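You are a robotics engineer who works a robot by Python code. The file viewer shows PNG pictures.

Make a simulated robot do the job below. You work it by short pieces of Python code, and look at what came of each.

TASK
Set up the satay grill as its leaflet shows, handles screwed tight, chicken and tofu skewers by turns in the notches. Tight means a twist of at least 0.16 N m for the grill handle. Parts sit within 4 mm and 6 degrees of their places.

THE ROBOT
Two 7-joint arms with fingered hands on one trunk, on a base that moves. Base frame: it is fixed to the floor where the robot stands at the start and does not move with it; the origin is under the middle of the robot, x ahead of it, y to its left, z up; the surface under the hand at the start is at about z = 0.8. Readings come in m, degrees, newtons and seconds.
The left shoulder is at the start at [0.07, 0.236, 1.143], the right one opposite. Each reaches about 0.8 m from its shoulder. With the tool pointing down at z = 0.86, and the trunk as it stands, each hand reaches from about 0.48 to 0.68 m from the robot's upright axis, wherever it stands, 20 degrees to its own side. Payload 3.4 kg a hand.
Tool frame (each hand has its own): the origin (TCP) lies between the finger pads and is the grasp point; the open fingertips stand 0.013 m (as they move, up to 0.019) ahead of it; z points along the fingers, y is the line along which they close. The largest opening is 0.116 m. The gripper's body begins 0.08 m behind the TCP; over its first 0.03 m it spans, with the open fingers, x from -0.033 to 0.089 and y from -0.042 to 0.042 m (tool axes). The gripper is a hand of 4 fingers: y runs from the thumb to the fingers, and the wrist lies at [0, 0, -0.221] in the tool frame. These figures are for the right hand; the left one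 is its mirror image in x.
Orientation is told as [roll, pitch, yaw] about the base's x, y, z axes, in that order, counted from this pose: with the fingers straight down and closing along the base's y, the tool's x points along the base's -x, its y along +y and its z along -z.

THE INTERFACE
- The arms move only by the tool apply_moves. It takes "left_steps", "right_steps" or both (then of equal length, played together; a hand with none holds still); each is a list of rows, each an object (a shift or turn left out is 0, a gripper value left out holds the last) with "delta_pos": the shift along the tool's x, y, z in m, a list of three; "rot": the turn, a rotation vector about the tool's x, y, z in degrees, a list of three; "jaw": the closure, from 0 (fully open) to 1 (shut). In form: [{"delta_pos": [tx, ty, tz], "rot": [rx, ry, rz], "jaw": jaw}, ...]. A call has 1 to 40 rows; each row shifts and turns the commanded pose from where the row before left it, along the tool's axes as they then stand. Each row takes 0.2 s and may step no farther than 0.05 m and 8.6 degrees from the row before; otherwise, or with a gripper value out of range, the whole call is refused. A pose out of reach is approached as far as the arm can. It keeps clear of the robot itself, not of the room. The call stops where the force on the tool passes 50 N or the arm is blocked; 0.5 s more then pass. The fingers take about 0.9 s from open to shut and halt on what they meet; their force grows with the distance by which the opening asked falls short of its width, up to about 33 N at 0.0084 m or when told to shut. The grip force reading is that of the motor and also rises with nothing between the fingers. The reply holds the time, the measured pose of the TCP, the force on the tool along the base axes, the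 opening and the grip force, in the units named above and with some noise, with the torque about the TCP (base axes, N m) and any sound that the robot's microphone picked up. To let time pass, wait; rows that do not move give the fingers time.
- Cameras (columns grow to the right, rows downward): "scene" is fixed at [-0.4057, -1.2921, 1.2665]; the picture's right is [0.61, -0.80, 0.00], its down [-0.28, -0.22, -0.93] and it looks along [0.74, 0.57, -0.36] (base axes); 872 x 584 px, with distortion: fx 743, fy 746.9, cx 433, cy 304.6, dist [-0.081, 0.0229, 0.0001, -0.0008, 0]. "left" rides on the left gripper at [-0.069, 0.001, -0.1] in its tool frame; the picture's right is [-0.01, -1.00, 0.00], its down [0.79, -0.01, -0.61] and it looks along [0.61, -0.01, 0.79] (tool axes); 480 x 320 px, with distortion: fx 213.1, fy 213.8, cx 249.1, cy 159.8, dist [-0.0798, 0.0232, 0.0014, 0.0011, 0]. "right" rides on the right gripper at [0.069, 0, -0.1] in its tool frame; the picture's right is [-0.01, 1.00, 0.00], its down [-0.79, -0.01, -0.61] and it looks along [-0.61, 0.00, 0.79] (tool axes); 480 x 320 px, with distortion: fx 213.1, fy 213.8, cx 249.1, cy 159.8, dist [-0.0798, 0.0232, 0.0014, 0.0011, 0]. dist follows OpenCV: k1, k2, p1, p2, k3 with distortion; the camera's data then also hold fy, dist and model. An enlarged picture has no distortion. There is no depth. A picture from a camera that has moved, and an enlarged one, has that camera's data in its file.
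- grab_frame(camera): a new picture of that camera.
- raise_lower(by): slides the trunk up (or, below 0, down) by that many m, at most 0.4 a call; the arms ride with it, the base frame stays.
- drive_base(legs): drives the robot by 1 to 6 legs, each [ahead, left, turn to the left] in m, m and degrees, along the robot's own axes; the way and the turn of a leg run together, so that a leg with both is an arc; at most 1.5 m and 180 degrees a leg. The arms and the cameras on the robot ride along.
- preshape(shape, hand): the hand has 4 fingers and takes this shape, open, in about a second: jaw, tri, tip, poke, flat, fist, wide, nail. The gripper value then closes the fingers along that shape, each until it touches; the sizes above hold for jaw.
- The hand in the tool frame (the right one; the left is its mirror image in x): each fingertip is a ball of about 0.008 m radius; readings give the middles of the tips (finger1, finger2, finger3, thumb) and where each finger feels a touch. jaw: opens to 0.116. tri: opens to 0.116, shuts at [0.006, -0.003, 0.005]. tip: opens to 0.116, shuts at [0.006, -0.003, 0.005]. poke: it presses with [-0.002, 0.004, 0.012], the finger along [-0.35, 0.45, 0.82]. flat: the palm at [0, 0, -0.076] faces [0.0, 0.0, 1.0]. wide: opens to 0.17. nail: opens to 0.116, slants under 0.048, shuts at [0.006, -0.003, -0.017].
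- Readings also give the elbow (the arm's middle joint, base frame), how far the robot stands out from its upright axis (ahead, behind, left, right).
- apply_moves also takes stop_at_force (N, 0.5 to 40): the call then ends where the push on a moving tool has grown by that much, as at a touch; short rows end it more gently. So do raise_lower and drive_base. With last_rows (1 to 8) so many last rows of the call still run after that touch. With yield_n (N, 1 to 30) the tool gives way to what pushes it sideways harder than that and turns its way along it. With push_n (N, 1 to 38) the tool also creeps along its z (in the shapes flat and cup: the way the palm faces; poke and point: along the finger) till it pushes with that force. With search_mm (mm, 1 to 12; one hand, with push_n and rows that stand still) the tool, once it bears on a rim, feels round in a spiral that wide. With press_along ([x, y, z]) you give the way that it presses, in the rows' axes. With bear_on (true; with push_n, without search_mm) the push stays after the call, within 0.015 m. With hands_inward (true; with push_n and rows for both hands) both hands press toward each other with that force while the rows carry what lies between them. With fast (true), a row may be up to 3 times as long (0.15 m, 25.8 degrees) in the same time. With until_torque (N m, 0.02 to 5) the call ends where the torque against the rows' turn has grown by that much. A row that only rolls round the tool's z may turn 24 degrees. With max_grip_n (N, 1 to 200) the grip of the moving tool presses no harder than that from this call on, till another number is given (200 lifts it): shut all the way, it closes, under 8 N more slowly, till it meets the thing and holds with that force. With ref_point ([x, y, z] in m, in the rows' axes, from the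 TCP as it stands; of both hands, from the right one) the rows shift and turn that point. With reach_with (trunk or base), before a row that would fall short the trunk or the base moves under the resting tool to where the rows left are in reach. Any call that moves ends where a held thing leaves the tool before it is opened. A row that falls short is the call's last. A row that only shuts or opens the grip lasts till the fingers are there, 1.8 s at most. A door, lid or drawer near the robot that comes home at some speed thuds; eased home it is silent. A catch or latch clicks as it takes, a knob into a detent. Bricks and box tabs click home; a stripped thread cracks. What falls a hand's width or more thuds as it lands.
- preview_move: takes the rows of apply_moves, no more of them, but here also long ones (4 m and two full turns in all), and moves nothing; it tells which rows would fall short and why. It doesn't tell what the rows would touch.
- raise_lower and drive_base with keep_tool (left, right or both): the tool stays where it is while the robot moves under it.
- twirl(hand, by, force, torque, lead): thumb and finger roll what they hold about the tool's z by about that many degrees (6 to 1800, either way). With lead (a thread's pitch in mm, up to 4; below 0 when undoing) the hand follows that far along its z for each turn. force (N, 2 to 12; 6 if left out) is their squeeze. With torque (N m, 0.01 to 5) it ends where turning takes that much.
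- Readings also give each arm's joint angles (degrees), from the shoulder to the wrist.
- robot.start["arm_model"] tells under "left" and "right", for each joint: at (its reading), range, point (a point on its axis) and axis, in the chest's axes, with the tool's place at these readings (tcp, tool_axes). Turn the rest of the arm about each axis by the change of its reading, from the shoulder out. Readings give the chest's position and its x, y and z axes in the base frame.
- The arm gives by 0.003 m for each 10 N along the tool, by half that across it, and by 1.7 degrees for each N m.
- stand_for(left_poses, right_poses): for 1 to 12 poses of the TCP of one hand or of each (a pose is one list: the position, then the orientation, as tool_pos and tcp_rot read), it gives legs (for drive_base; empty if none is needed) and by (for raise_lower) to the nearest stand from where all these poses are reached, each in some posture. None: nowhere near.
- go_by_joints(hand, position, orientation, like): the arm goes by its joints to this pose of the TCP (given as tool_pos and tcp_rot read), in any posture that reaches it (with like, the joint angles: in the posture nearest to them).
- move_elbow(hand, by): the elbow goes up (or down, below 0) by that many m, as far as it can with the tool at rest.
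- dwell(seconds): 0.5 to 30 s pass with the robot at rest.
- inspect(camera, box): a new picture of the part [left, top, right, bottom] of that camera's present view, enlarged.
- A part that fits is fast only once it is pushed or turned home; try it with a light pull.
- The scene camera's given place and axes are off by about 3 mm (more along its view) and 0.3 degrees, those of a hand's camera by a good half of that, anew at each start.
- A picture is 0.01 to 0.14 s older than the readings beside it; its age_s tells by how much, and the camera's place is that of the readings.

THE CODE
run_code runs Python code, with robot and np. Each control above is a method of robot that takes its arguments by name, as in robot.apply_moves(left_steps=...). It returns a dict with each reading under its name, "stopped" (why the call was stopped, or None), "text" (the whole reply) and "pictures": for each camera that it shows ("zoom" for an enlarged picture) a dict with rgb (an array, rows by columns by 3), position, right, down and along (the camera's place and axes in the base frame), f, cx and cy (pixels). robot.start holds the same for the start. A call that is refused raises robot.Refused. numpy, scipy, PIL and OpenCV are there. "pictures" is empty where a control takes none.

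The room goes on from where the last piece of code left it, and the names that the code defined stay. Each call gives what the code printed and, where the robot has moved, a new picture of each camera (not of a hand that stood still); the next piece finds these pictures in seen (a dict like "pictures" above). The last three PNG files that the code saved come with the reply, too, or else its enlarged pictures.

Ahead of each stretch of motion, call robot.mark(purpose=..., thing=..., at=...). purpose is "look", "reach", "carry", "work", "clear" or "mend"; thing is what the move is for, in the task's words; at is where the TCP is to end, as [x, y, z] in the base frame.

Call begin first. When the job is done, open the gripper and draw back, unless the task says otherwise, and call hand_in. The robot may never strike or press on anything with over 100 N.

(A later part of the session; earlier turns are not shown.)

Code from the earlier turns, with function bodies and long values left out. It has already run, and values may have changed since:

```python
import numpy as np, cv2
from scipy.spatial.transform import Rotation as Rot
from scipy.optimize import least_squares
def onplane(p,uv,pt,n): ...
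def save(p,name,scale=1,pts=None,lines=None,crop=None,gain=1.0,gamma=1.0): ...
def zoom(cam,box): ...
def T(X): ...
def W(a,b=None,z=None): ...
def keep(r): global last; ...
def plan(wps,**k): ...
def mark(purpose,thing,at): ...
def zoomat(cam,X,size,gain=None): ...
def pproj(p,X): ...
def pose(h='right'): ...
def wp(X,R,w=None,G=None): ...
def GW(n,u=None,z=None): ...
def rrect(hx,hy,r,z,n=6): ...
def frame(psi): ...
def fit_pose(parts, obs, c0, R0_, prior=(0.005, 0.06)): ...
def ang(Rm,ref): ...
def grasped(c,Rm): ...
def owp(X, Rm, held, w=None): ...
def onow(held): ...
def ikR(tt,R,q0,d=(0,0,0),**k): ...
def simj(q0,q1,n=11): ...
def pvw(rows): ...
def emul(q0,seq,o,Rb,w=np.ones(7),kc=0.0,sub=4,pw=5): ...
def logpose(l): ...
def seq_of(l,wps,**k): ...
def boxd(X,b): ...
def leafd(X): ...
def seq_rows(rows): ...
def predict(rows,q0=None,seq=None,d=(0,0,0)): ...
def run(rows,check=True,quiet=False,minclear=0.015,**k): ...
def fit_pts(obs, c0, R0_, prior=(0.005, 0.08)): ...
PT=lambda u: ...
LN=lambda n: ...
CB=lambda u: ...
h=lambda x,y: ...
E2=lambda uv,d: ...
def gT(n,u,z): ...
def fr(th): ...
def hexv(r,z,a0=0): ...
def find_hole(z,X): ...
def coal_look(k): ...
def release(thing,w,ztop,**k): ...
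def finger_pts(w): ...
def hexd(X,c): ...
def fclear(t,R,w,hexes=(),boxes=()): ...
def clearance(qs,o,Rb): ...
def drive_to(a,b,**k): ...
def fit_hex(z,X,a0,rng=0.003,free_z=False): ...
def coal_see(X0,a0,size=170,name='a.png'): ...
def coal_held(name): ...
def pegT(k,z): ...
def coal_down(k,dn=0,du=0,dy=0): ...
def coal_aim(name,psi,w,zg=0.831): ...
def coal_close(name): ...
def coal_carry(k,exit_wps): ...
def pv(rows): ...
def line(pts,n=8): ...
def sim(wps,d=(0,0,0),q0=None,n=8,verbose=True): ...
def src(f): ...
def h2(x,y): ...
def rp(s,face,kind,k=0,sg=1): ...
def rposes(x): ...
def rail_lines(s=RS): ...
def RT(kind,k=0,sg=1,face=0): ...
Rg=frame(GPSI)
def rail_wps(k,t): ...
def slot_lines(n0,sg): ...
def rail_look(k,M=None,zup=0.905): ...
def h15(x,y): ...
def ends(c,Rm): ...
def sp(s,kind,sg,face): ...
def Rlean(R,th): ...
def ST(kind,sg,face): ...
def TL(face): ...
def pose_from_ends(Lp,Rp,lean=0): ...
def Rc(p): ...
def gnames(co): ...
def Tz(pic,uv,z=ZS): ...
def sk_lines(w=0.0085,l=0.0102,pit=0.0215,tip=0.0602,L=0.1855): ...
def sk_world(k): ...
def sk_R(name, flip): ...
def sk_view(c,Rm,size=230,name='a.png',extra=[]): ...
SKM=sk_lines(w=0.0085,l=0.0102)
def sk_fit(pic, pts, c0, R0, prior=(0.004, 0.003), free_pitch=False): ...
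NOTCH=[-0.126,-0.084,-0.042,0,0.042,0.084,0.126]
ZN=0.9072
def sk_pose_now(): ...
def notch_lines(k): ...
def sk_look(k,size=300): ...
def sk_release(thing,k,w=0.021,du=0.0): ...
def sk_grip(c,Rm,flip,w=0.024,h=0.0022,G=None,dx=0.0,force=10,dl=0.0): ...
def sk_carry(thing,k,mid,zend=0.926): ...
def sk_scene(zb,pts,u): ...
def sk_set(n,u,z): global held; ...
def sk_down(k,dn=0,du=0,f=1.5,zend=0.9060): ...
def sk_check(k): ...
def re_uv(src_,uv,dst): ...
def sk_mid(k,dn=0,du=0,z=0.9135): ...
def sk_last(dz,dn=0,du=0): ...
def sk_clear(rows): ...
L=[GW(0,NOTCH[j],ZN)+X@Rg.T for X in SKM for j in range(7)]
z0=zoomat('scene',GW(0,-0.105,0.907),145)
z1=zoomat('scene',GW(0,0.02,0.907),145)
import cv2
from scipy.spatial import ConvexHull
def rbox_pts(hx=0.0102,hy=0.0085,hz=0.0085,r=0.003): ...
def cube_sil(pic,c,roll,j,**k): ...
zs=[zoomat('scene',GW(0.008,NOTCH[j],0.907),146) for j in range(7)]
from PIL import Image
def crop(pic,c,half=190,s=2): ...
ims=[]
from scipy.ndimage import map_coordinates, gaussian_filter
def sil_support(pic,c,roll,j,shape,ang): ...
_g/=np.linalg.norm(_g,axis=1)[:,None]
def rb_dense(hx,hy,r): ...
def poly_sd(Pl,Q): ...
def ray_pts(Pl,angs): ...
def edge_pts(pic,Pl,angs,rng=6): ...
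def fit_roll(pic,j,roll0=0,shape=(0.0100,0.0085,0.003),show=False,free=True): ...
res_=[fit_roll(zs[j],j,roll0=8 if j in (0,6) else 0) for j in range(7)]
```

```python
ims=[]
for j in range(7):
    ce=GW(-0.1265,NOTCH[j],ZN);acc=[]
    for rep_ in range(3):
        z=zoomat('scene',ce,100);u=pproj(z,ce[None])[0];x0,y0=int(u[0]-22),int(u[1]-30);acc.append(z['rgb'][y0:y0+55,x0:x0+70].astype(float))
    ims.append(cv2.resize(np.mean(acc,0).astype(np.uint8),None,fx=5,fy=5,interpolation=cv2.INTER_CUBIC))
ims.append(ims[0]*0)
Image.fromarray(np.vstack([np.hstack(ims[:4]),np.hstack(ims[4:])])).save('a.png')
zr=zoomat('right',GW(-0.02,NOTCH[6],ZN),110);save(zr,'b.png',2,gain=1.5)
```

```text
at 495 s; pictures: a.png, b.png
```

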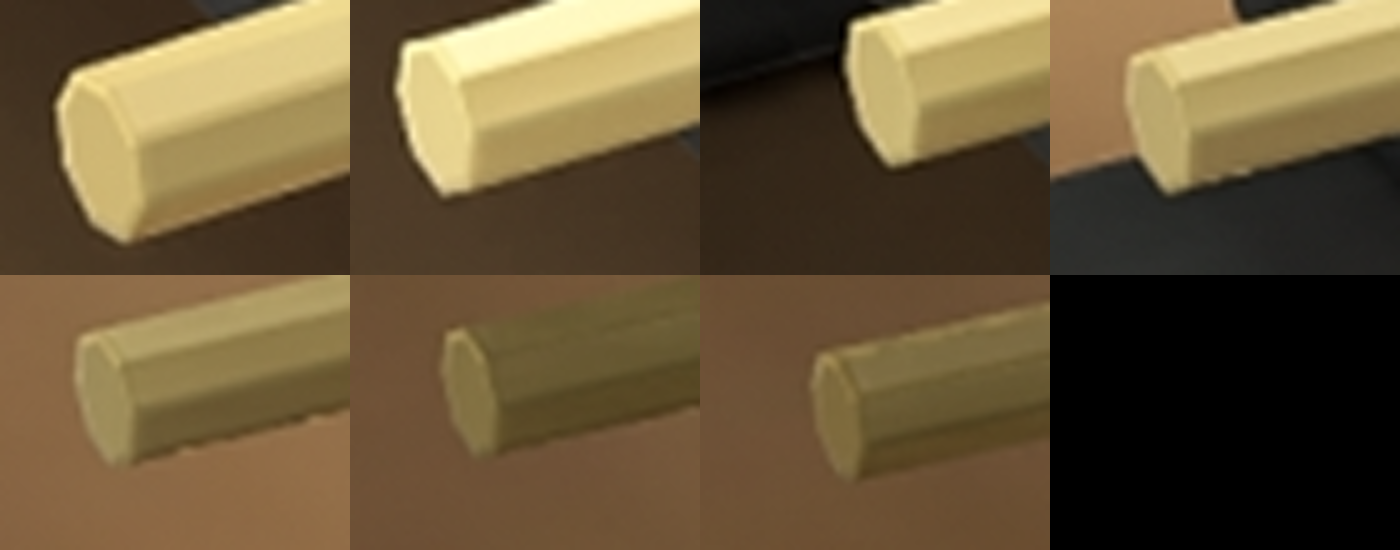

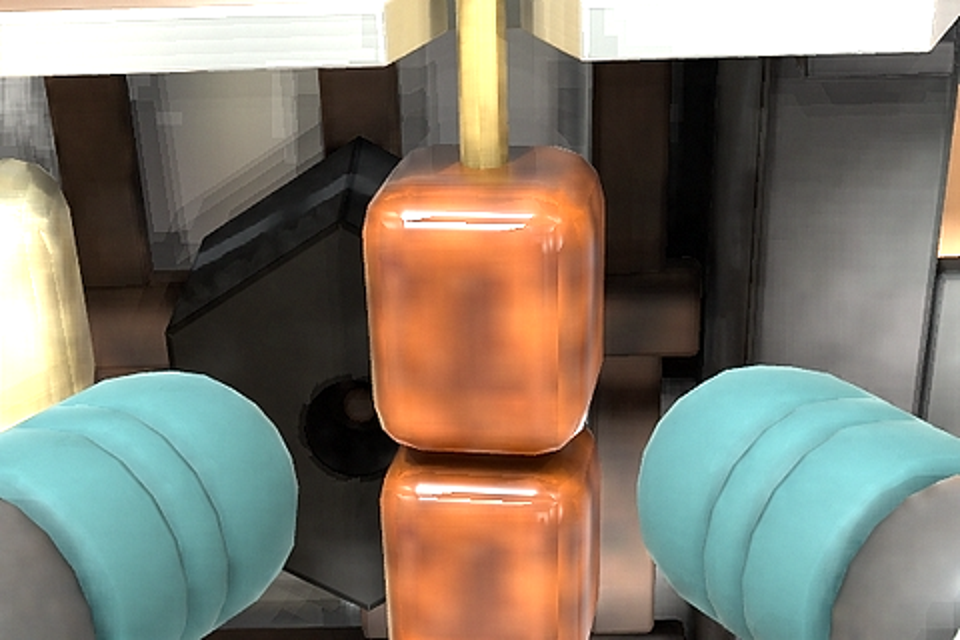

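```python
zl=zoom('scene',[635,400,781,510]);print(zl['rgb'].shape)
# rectify on the leaflet's plane
def leaf_pt(b,s): 
    z=0.8+s*0.866;return np.array([0.661+0.577*(z-0.8),b,z])
cen=T(onplane(zl,(zl['cx'],zl['cy']),W(leaf_pt(-0.8,0)),W((1,0,-0.577))-W((0,0,0))));print(cen)
bs=np.linspace(cen[1]+0.11,cen[1]-0.11,1400);s0=(cen[2]-0.8)/0.866;ss=np.linspace(s0+0.07,s0-0.07,891)
Bm,Sm=np.meshgrid(bs,ss);Xt=np.stack([0.661+0.577*Sm*0.866,Bm,0.8+Sm*0.866],-1).reshape(-1,3)
Wm=np.array([W(e) for e in np.eye(3)]);uv=pproj(zl,Xt@Wm).astype(np.float32).reshape(891,1400,2)
rect=cv2.remap(zl['rgb'],uv[...,0],uv[...,1],cv2.INTER_CUBIC);Image.fromarray(np.clip(rect*1.5,0,255).astype(np.uint8)).save('a.png')
```

```text
(583, 872, 3)
[ 0.6831 -0.3829  0.8382]
at 495 s; pictures: a.png
```

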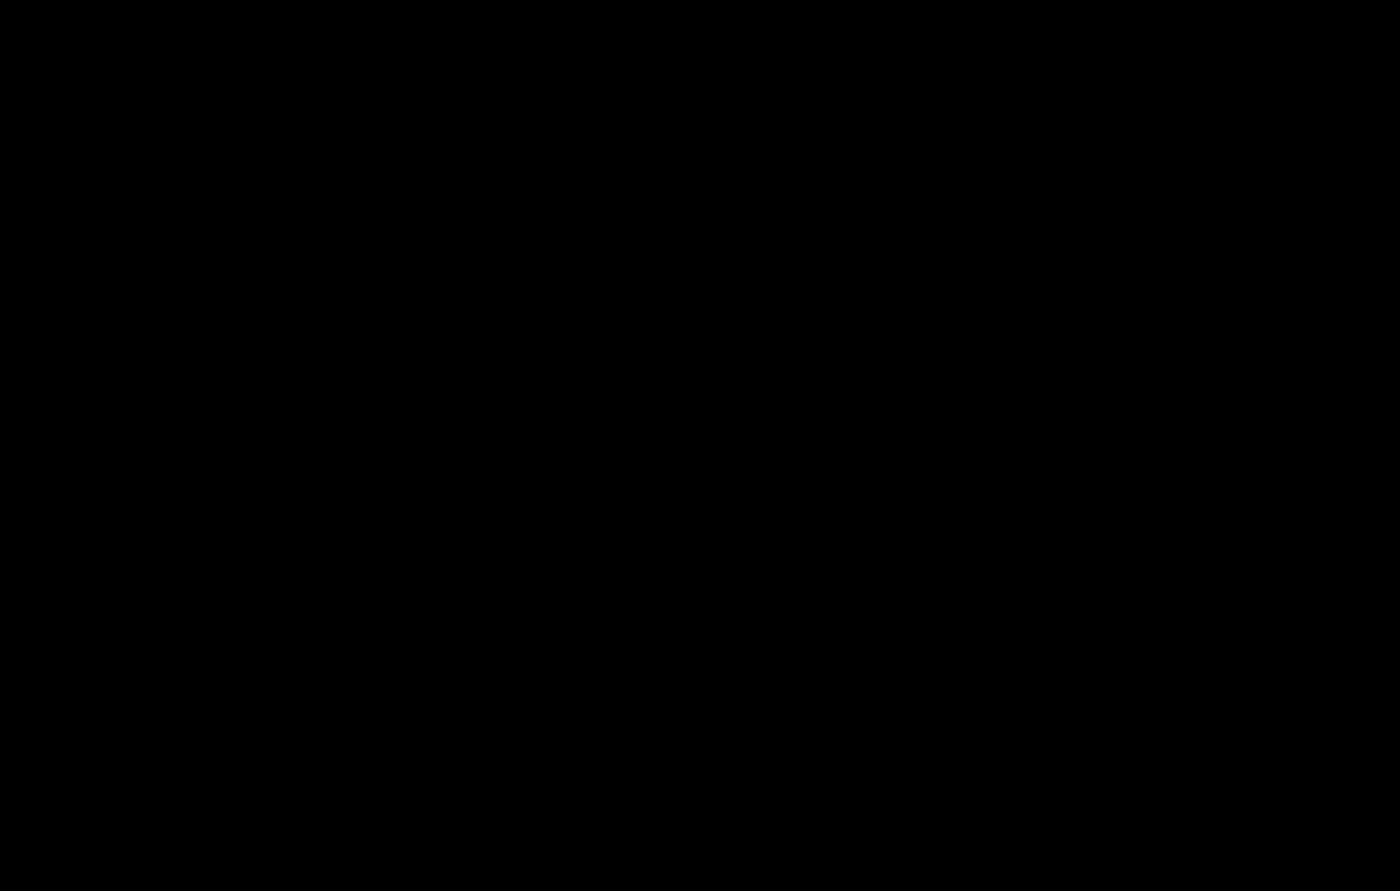

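```python
cen=T(onplane(zl,(436,291),W(leaf_pt(-0.8,0)),W((1,0,-0.577))));print(cen)
bs=np.linspace(cen[1]+0.09,cen[1]-0.09,1400);s0=(cen[2]-0.8)/0.866;ss=np.linspace(s0+0.0573,s0-0.0573,891)
Bm,Sm=np.meshgrid(bs,ss);Xt=np.stack([0.661+0.577*Sm*0.866,Bm,0.8+Sm*0.866],-1).reshape(-1,3)
uv=pproj(zl,Xt@Wm).astype(np.float32).reshape(891,1400,2)
rect=cv2.remap(zl['rgb'],uv[...,0].copy(),uv[...,1].copy(),cv2.INTER_CUBIC);Image.fromarray(np.clip(rect*1.5,0,255).astype(np.uint8)).save('a.png')
```

```text
[ 0.6915 -0.9321  0.8529]
at 495 s; pictures: a.png
```

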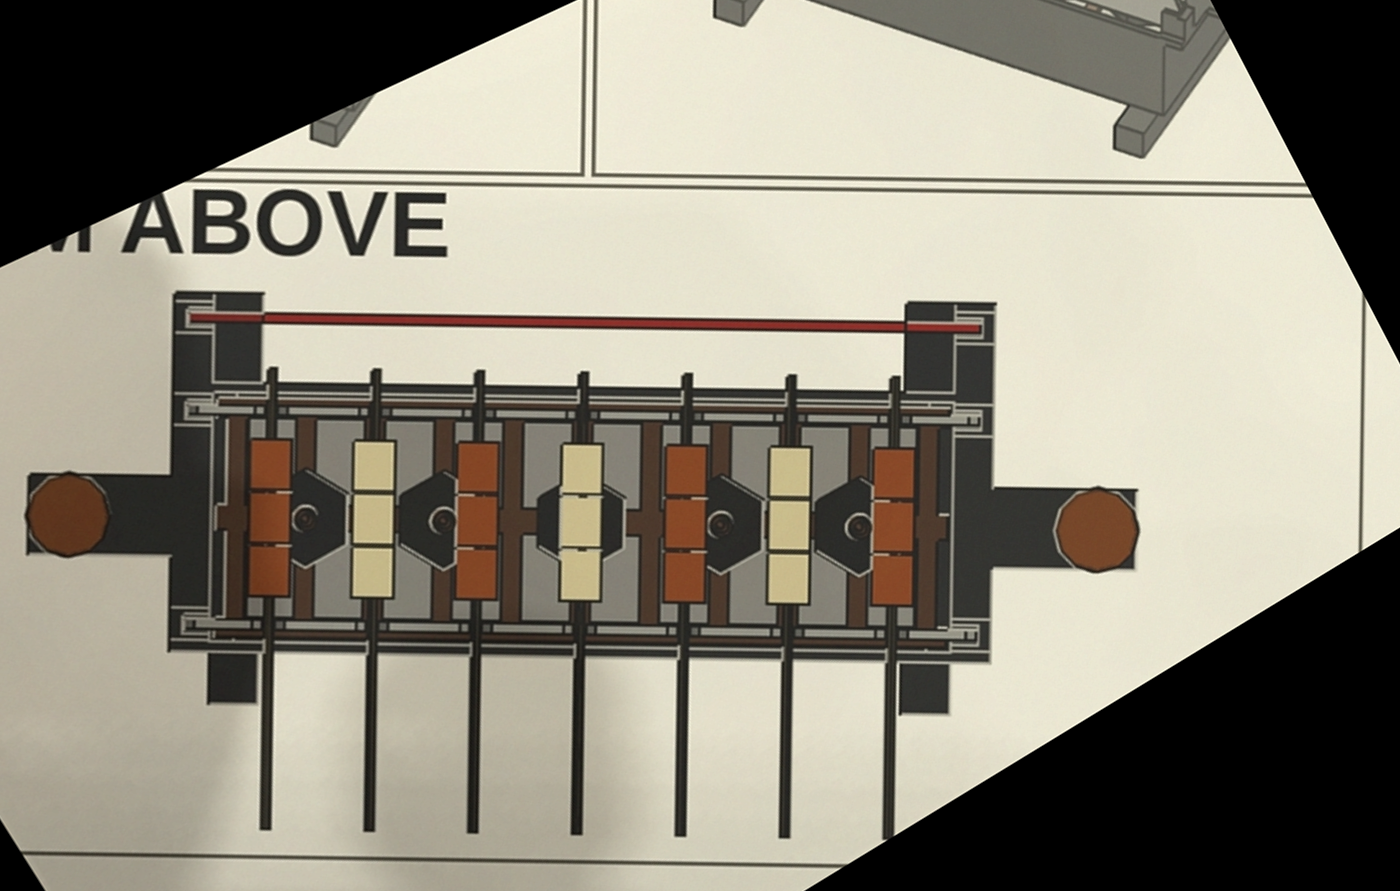

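```python
t=T(pose()[0]);R=pose()[1]
wps=[(t+[0.004,0.008,0.032],R,0.024),wp((0.565,-0.52,1.005),12,0.07),wp((0.62,-0.40,1.05),32,0.116)]
rows=plan(wps,blend=0.02);rows[-1]['jaw']=0.0
print(len(rows),pv(rows));out,s=predict(rows);print(s);print(np.array([o[0] for o in out]).round().astype(int))
for (p_,R_),r_ in zip(seq_rows(rows)[1:],rows): print(T(p_).round(3),round(r_.get('jaw',-1),2))
def fit_roll2(pic,j,roll0):
    shape=np.array([0.0101,0.0084,0.0039]);x=np.array([-0.001,0,roll0],float)
    A={1:np.radians(np.arange(-25,130,2.5)),0:np.radians(np.arange(70,130,4)),-1:np.radians(np.arange(70,170,4))}
    cc=lambda x:GW(x[0],NOTCH[j]+x[1],ZN)
    for rng in (9,6,4,3):
        Q={q:edge_pts(pic,sil_support(pic,cc(x),x[2],q,shape,0),A[q],rng) for q in A}
        s=least_squares(lambda x:np.concatenate([poly_sd(sil_support(pic,cc(x),x[2],q,shape,0),Q[q]) for q in A]),x,x_scale=[.001,.001,5],loss='soft_l1',f_scale=0.7);x=s.x
    print(j,'n %.1f du %.1f roll %.1f mad %.2f'%(x[0]*1e3,x[1]*1e3,x[2],np.median(np.abs(s.fun))))
for j in range(7): fit_roll2(zs[j],j,8 if j in (0,6) else -8)
```

```text
10 every row is in reach
q [63, 110, -65, 135, -84, 84, 107] elbow [ 0.4   -0.612  1.302] err 0.0 clear {'shield': (0.087, 'palm'), 'rails': (0.108, 'palm'), 'hL': (0.11, 'palm')}
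[[  65  141 -100  125  -88   58   94]
 [  64  143  -96  127  -86   61   95]
 [  64  140  -91  130  -86   64   97]
 [  64  137  -86  133  -86   66   99]
 [  63  132  -82  135  -85   69  101]
 [  63  127  -77  136  -85   73  103]
 [  63  121  -72  137  -84   77  105]
 [  63  115  -68  136  -84   81  107]
 [  63  111  -65  135  -84   83  107]
 [  63  110  -65  135  -84   84  107]]
[ 0.518 -0.604  0.956] 0.81
[ 0.522 -0.595  0.977] 0.79
[ 0.538 -0.567  0.989] 0.64
[ 0.555 -0.537  1.   ] 0.48
[ 0.571 -0.506  1.011] 0.35
[ 0.585 -0.475  1.022] 0.25
[ 0.599 -0.445  1.034] 0.15
[ 0.61  -0.421  1.043] 0.07
[ 0.617 -0.406  1.048] 0.02
[ 0.62  -0.4    1.051] 0.0
0 n -2.0 du -0.3 roll 10.3 mad 0.36
1 n -1.4 du 0.8 roll -8.7 mad 0.51
2 n 1.1 du 2.0 roll -7.9 mad 0.25
3 n -1.0 du 1.4 roll -8.7 mad 0.27
4 n -1.0 du 0.9 roll -9.2 mad 0.48
5 n -0.6 du 2.0 roll -5.7 mad 0.23
6 n -0.9 du 0.5 roll 9.1 mad 0.69
at 495 s; pictures: scene
```

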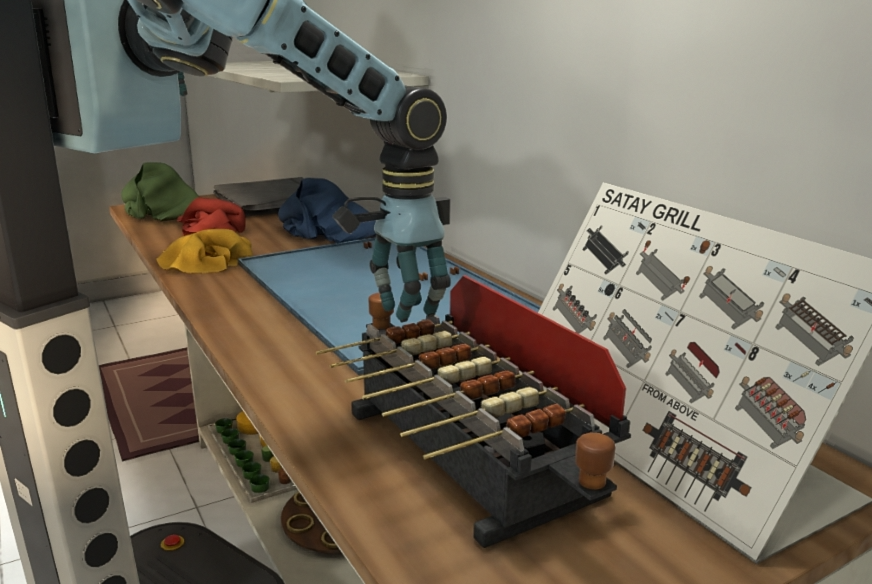

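```python
mark('clear','satay grill',(0.62,-0.40,1.05))
run(rows)
L=[GW(0,NOTCH[j],ZN)+SKM[0]@Rg.T for j in range(7)]
z4=zoom('scene',[300,250,660,560]);save(z4,'a.png',1.5,gain=1.3)
z5=zoomat('scene',GW(0.0,0.09,0.905),200);save(z5,'b.png',1.5,lines=L,gain=1.3)
z6=zoomat('scene',GW(0.03,-0.15,0.90),200);save(z6,'c.png',1.5,gain=1.6)
print(last['left_grip_width'],last['right_grip_width'],T(np.array(last['left_tool_pos'])))
```

```text
pred q [63, 110, -65, 135, -84, 84, 107] elbow [ 0.4   -0.612  1.302] err 0.0 clear {'shield': (0.087, 'palm'), 'rails': (0.108, 'palm'), 'hL': (0.11, 'palm')}
t 497.6 stop None T [ 0.6209 -0.3991  1.0503] rp,psi [ 0.  -0.2 31.8] F [0.2 0.1 0.5] M [ 0.013 -0.005  0.   ] w 0.1154 g 0.1
  q [63.1, 109.9, -64.5, 135.7, -83.9, 83.5, 108.1] elbow [ 0.402 -0.614  1.303] chest z 1.2591
  | right joints allow a turn about the tool's z of: [60.0, -280.0]
0.116 0.1154 [0.3951 0.2177 1.1438]
at 498 s; pictures: scene, right, a.png, b.png, c.png
```

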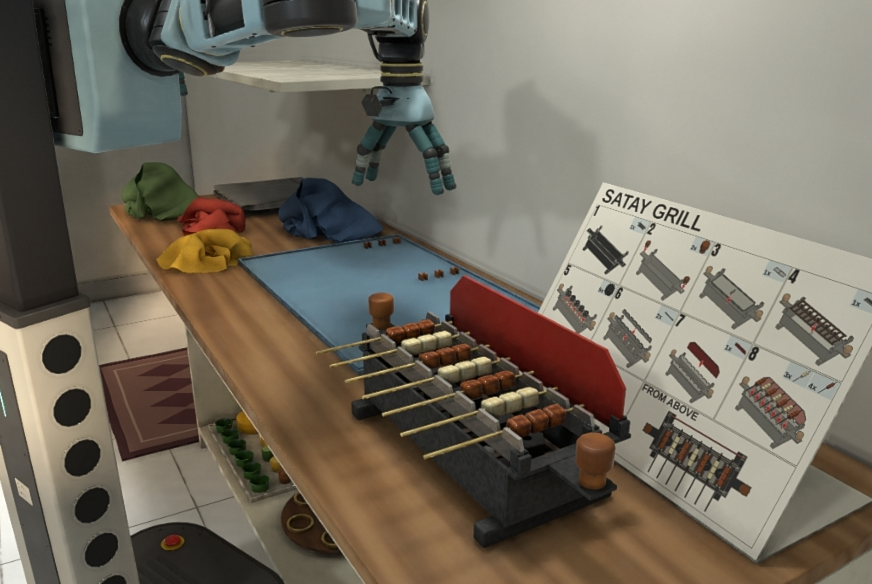

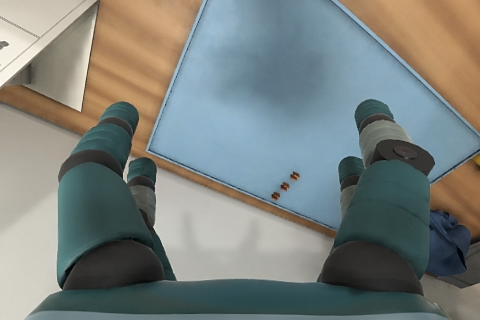

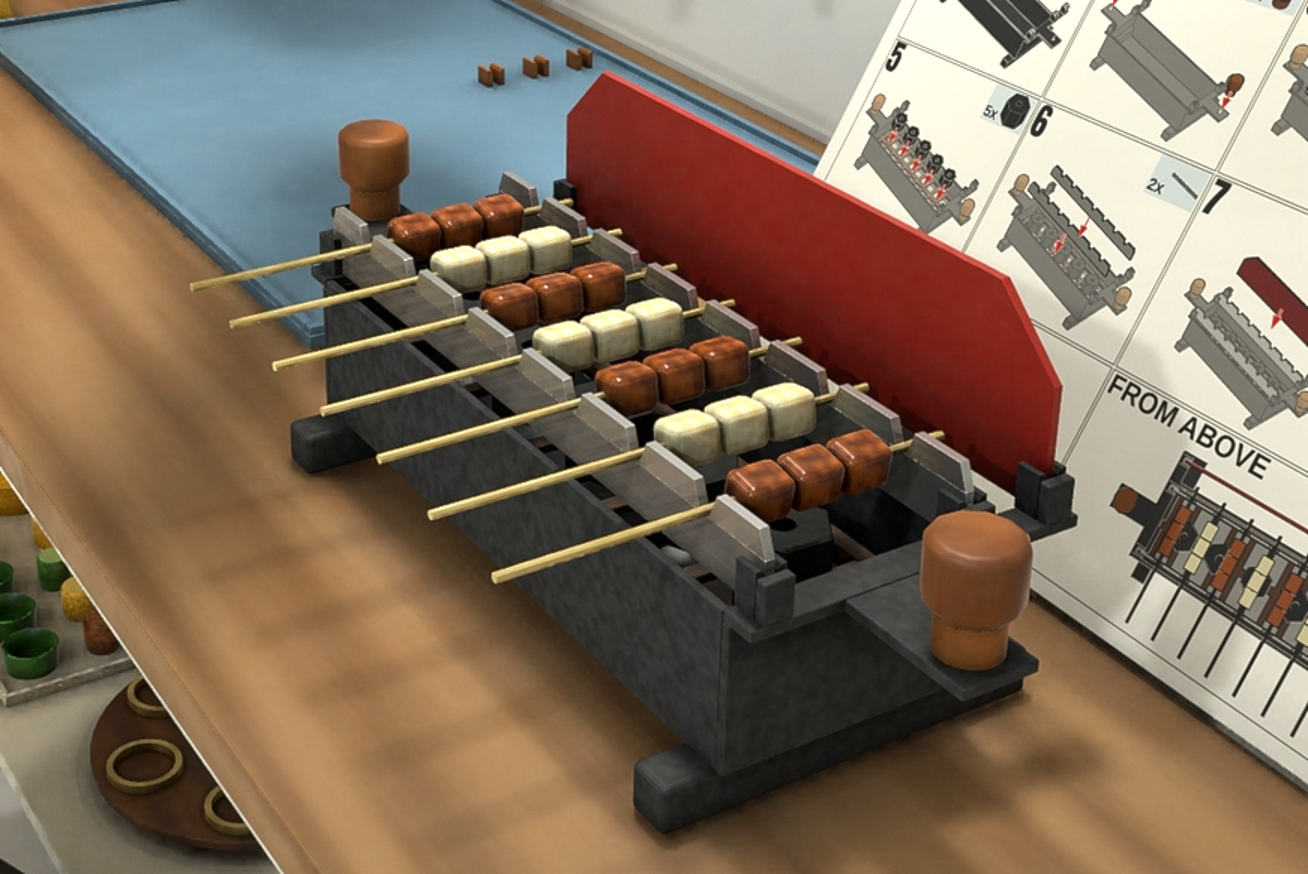

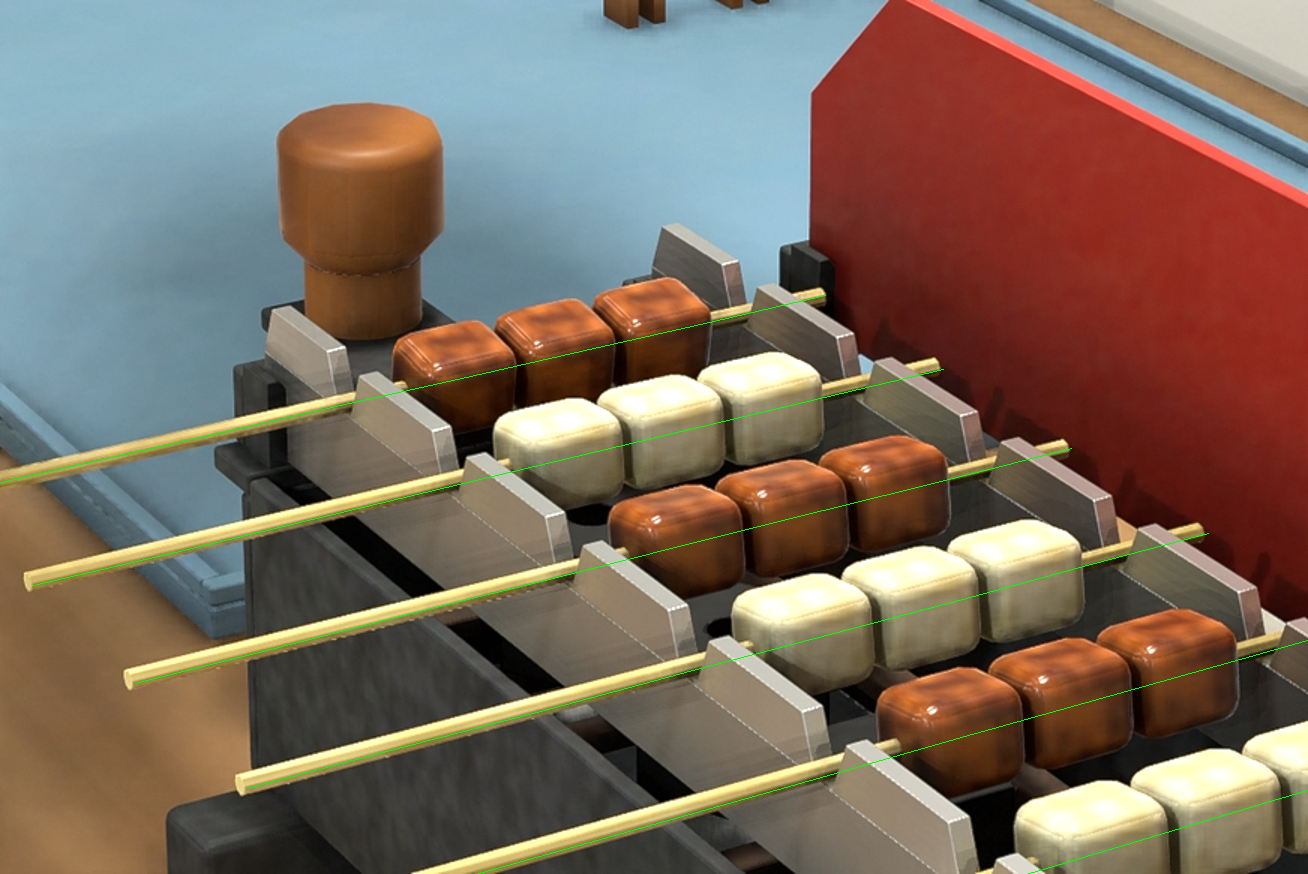

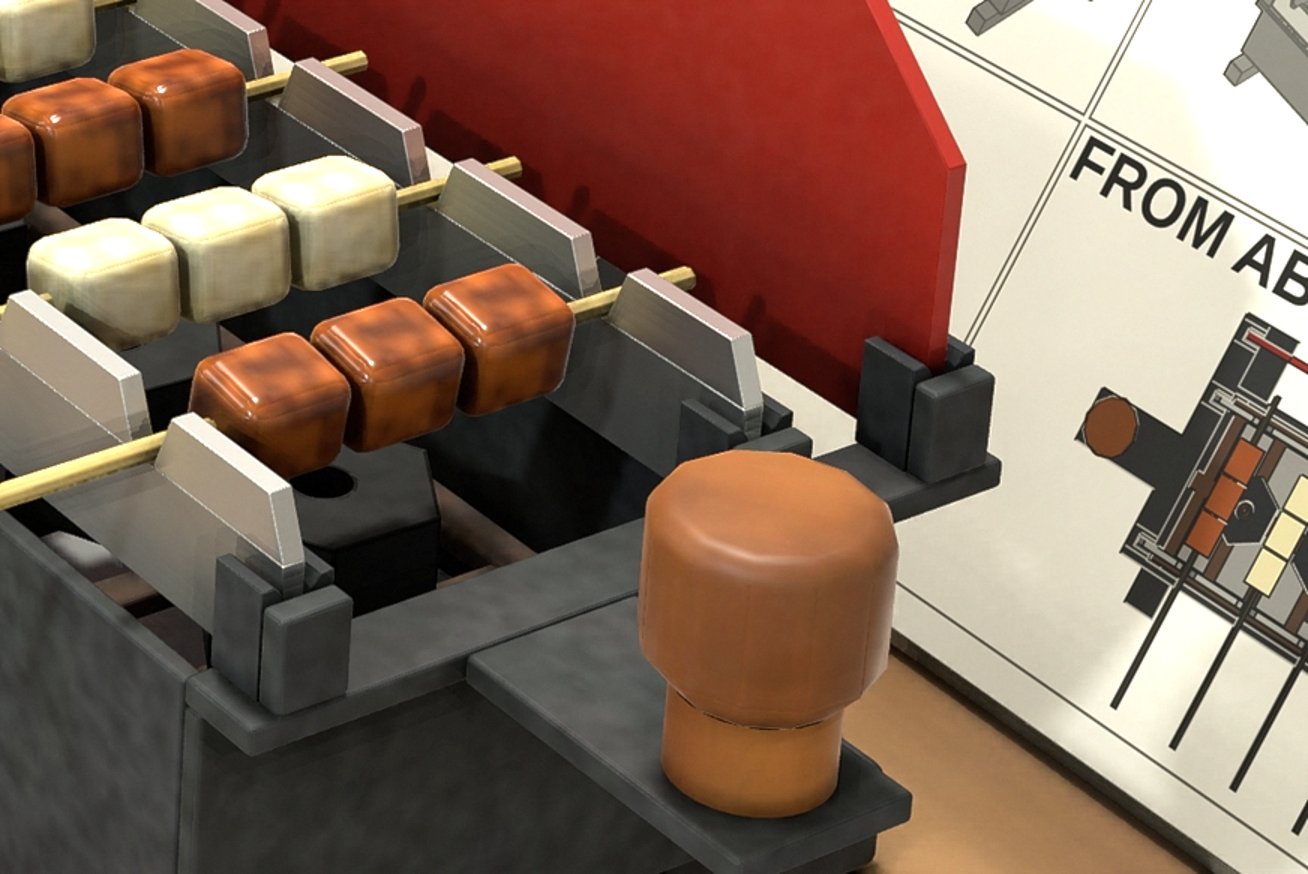

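```python
im0=robot.start['pictures']['scene']['rgb'];im1=robot.grab_frame(camera='scene')['pictures']['scene']['rgb']
Image.fromarray(np.vstack([im0,im1])).save('a.png')
```

```text
at 498 s; pictures: a.png
```

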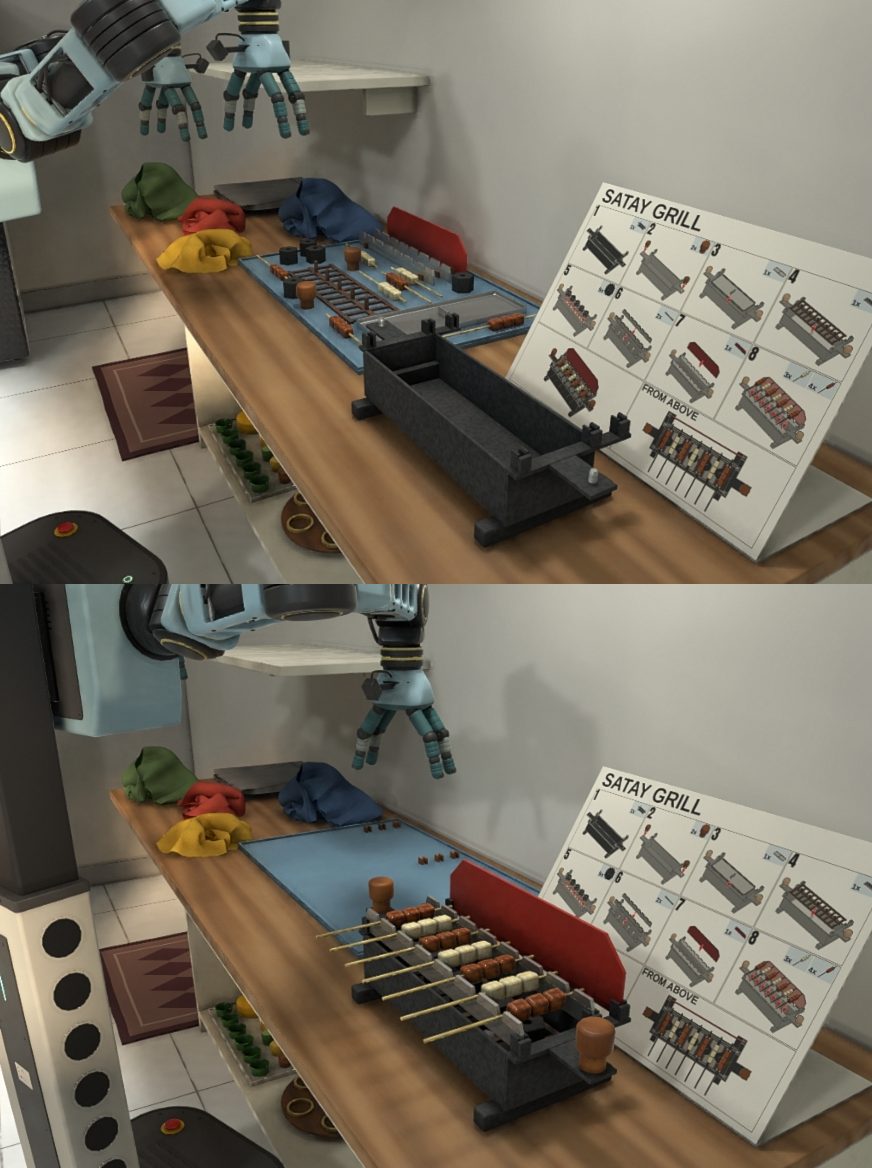

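Request:
hand_in()

```text
Handed in.
```

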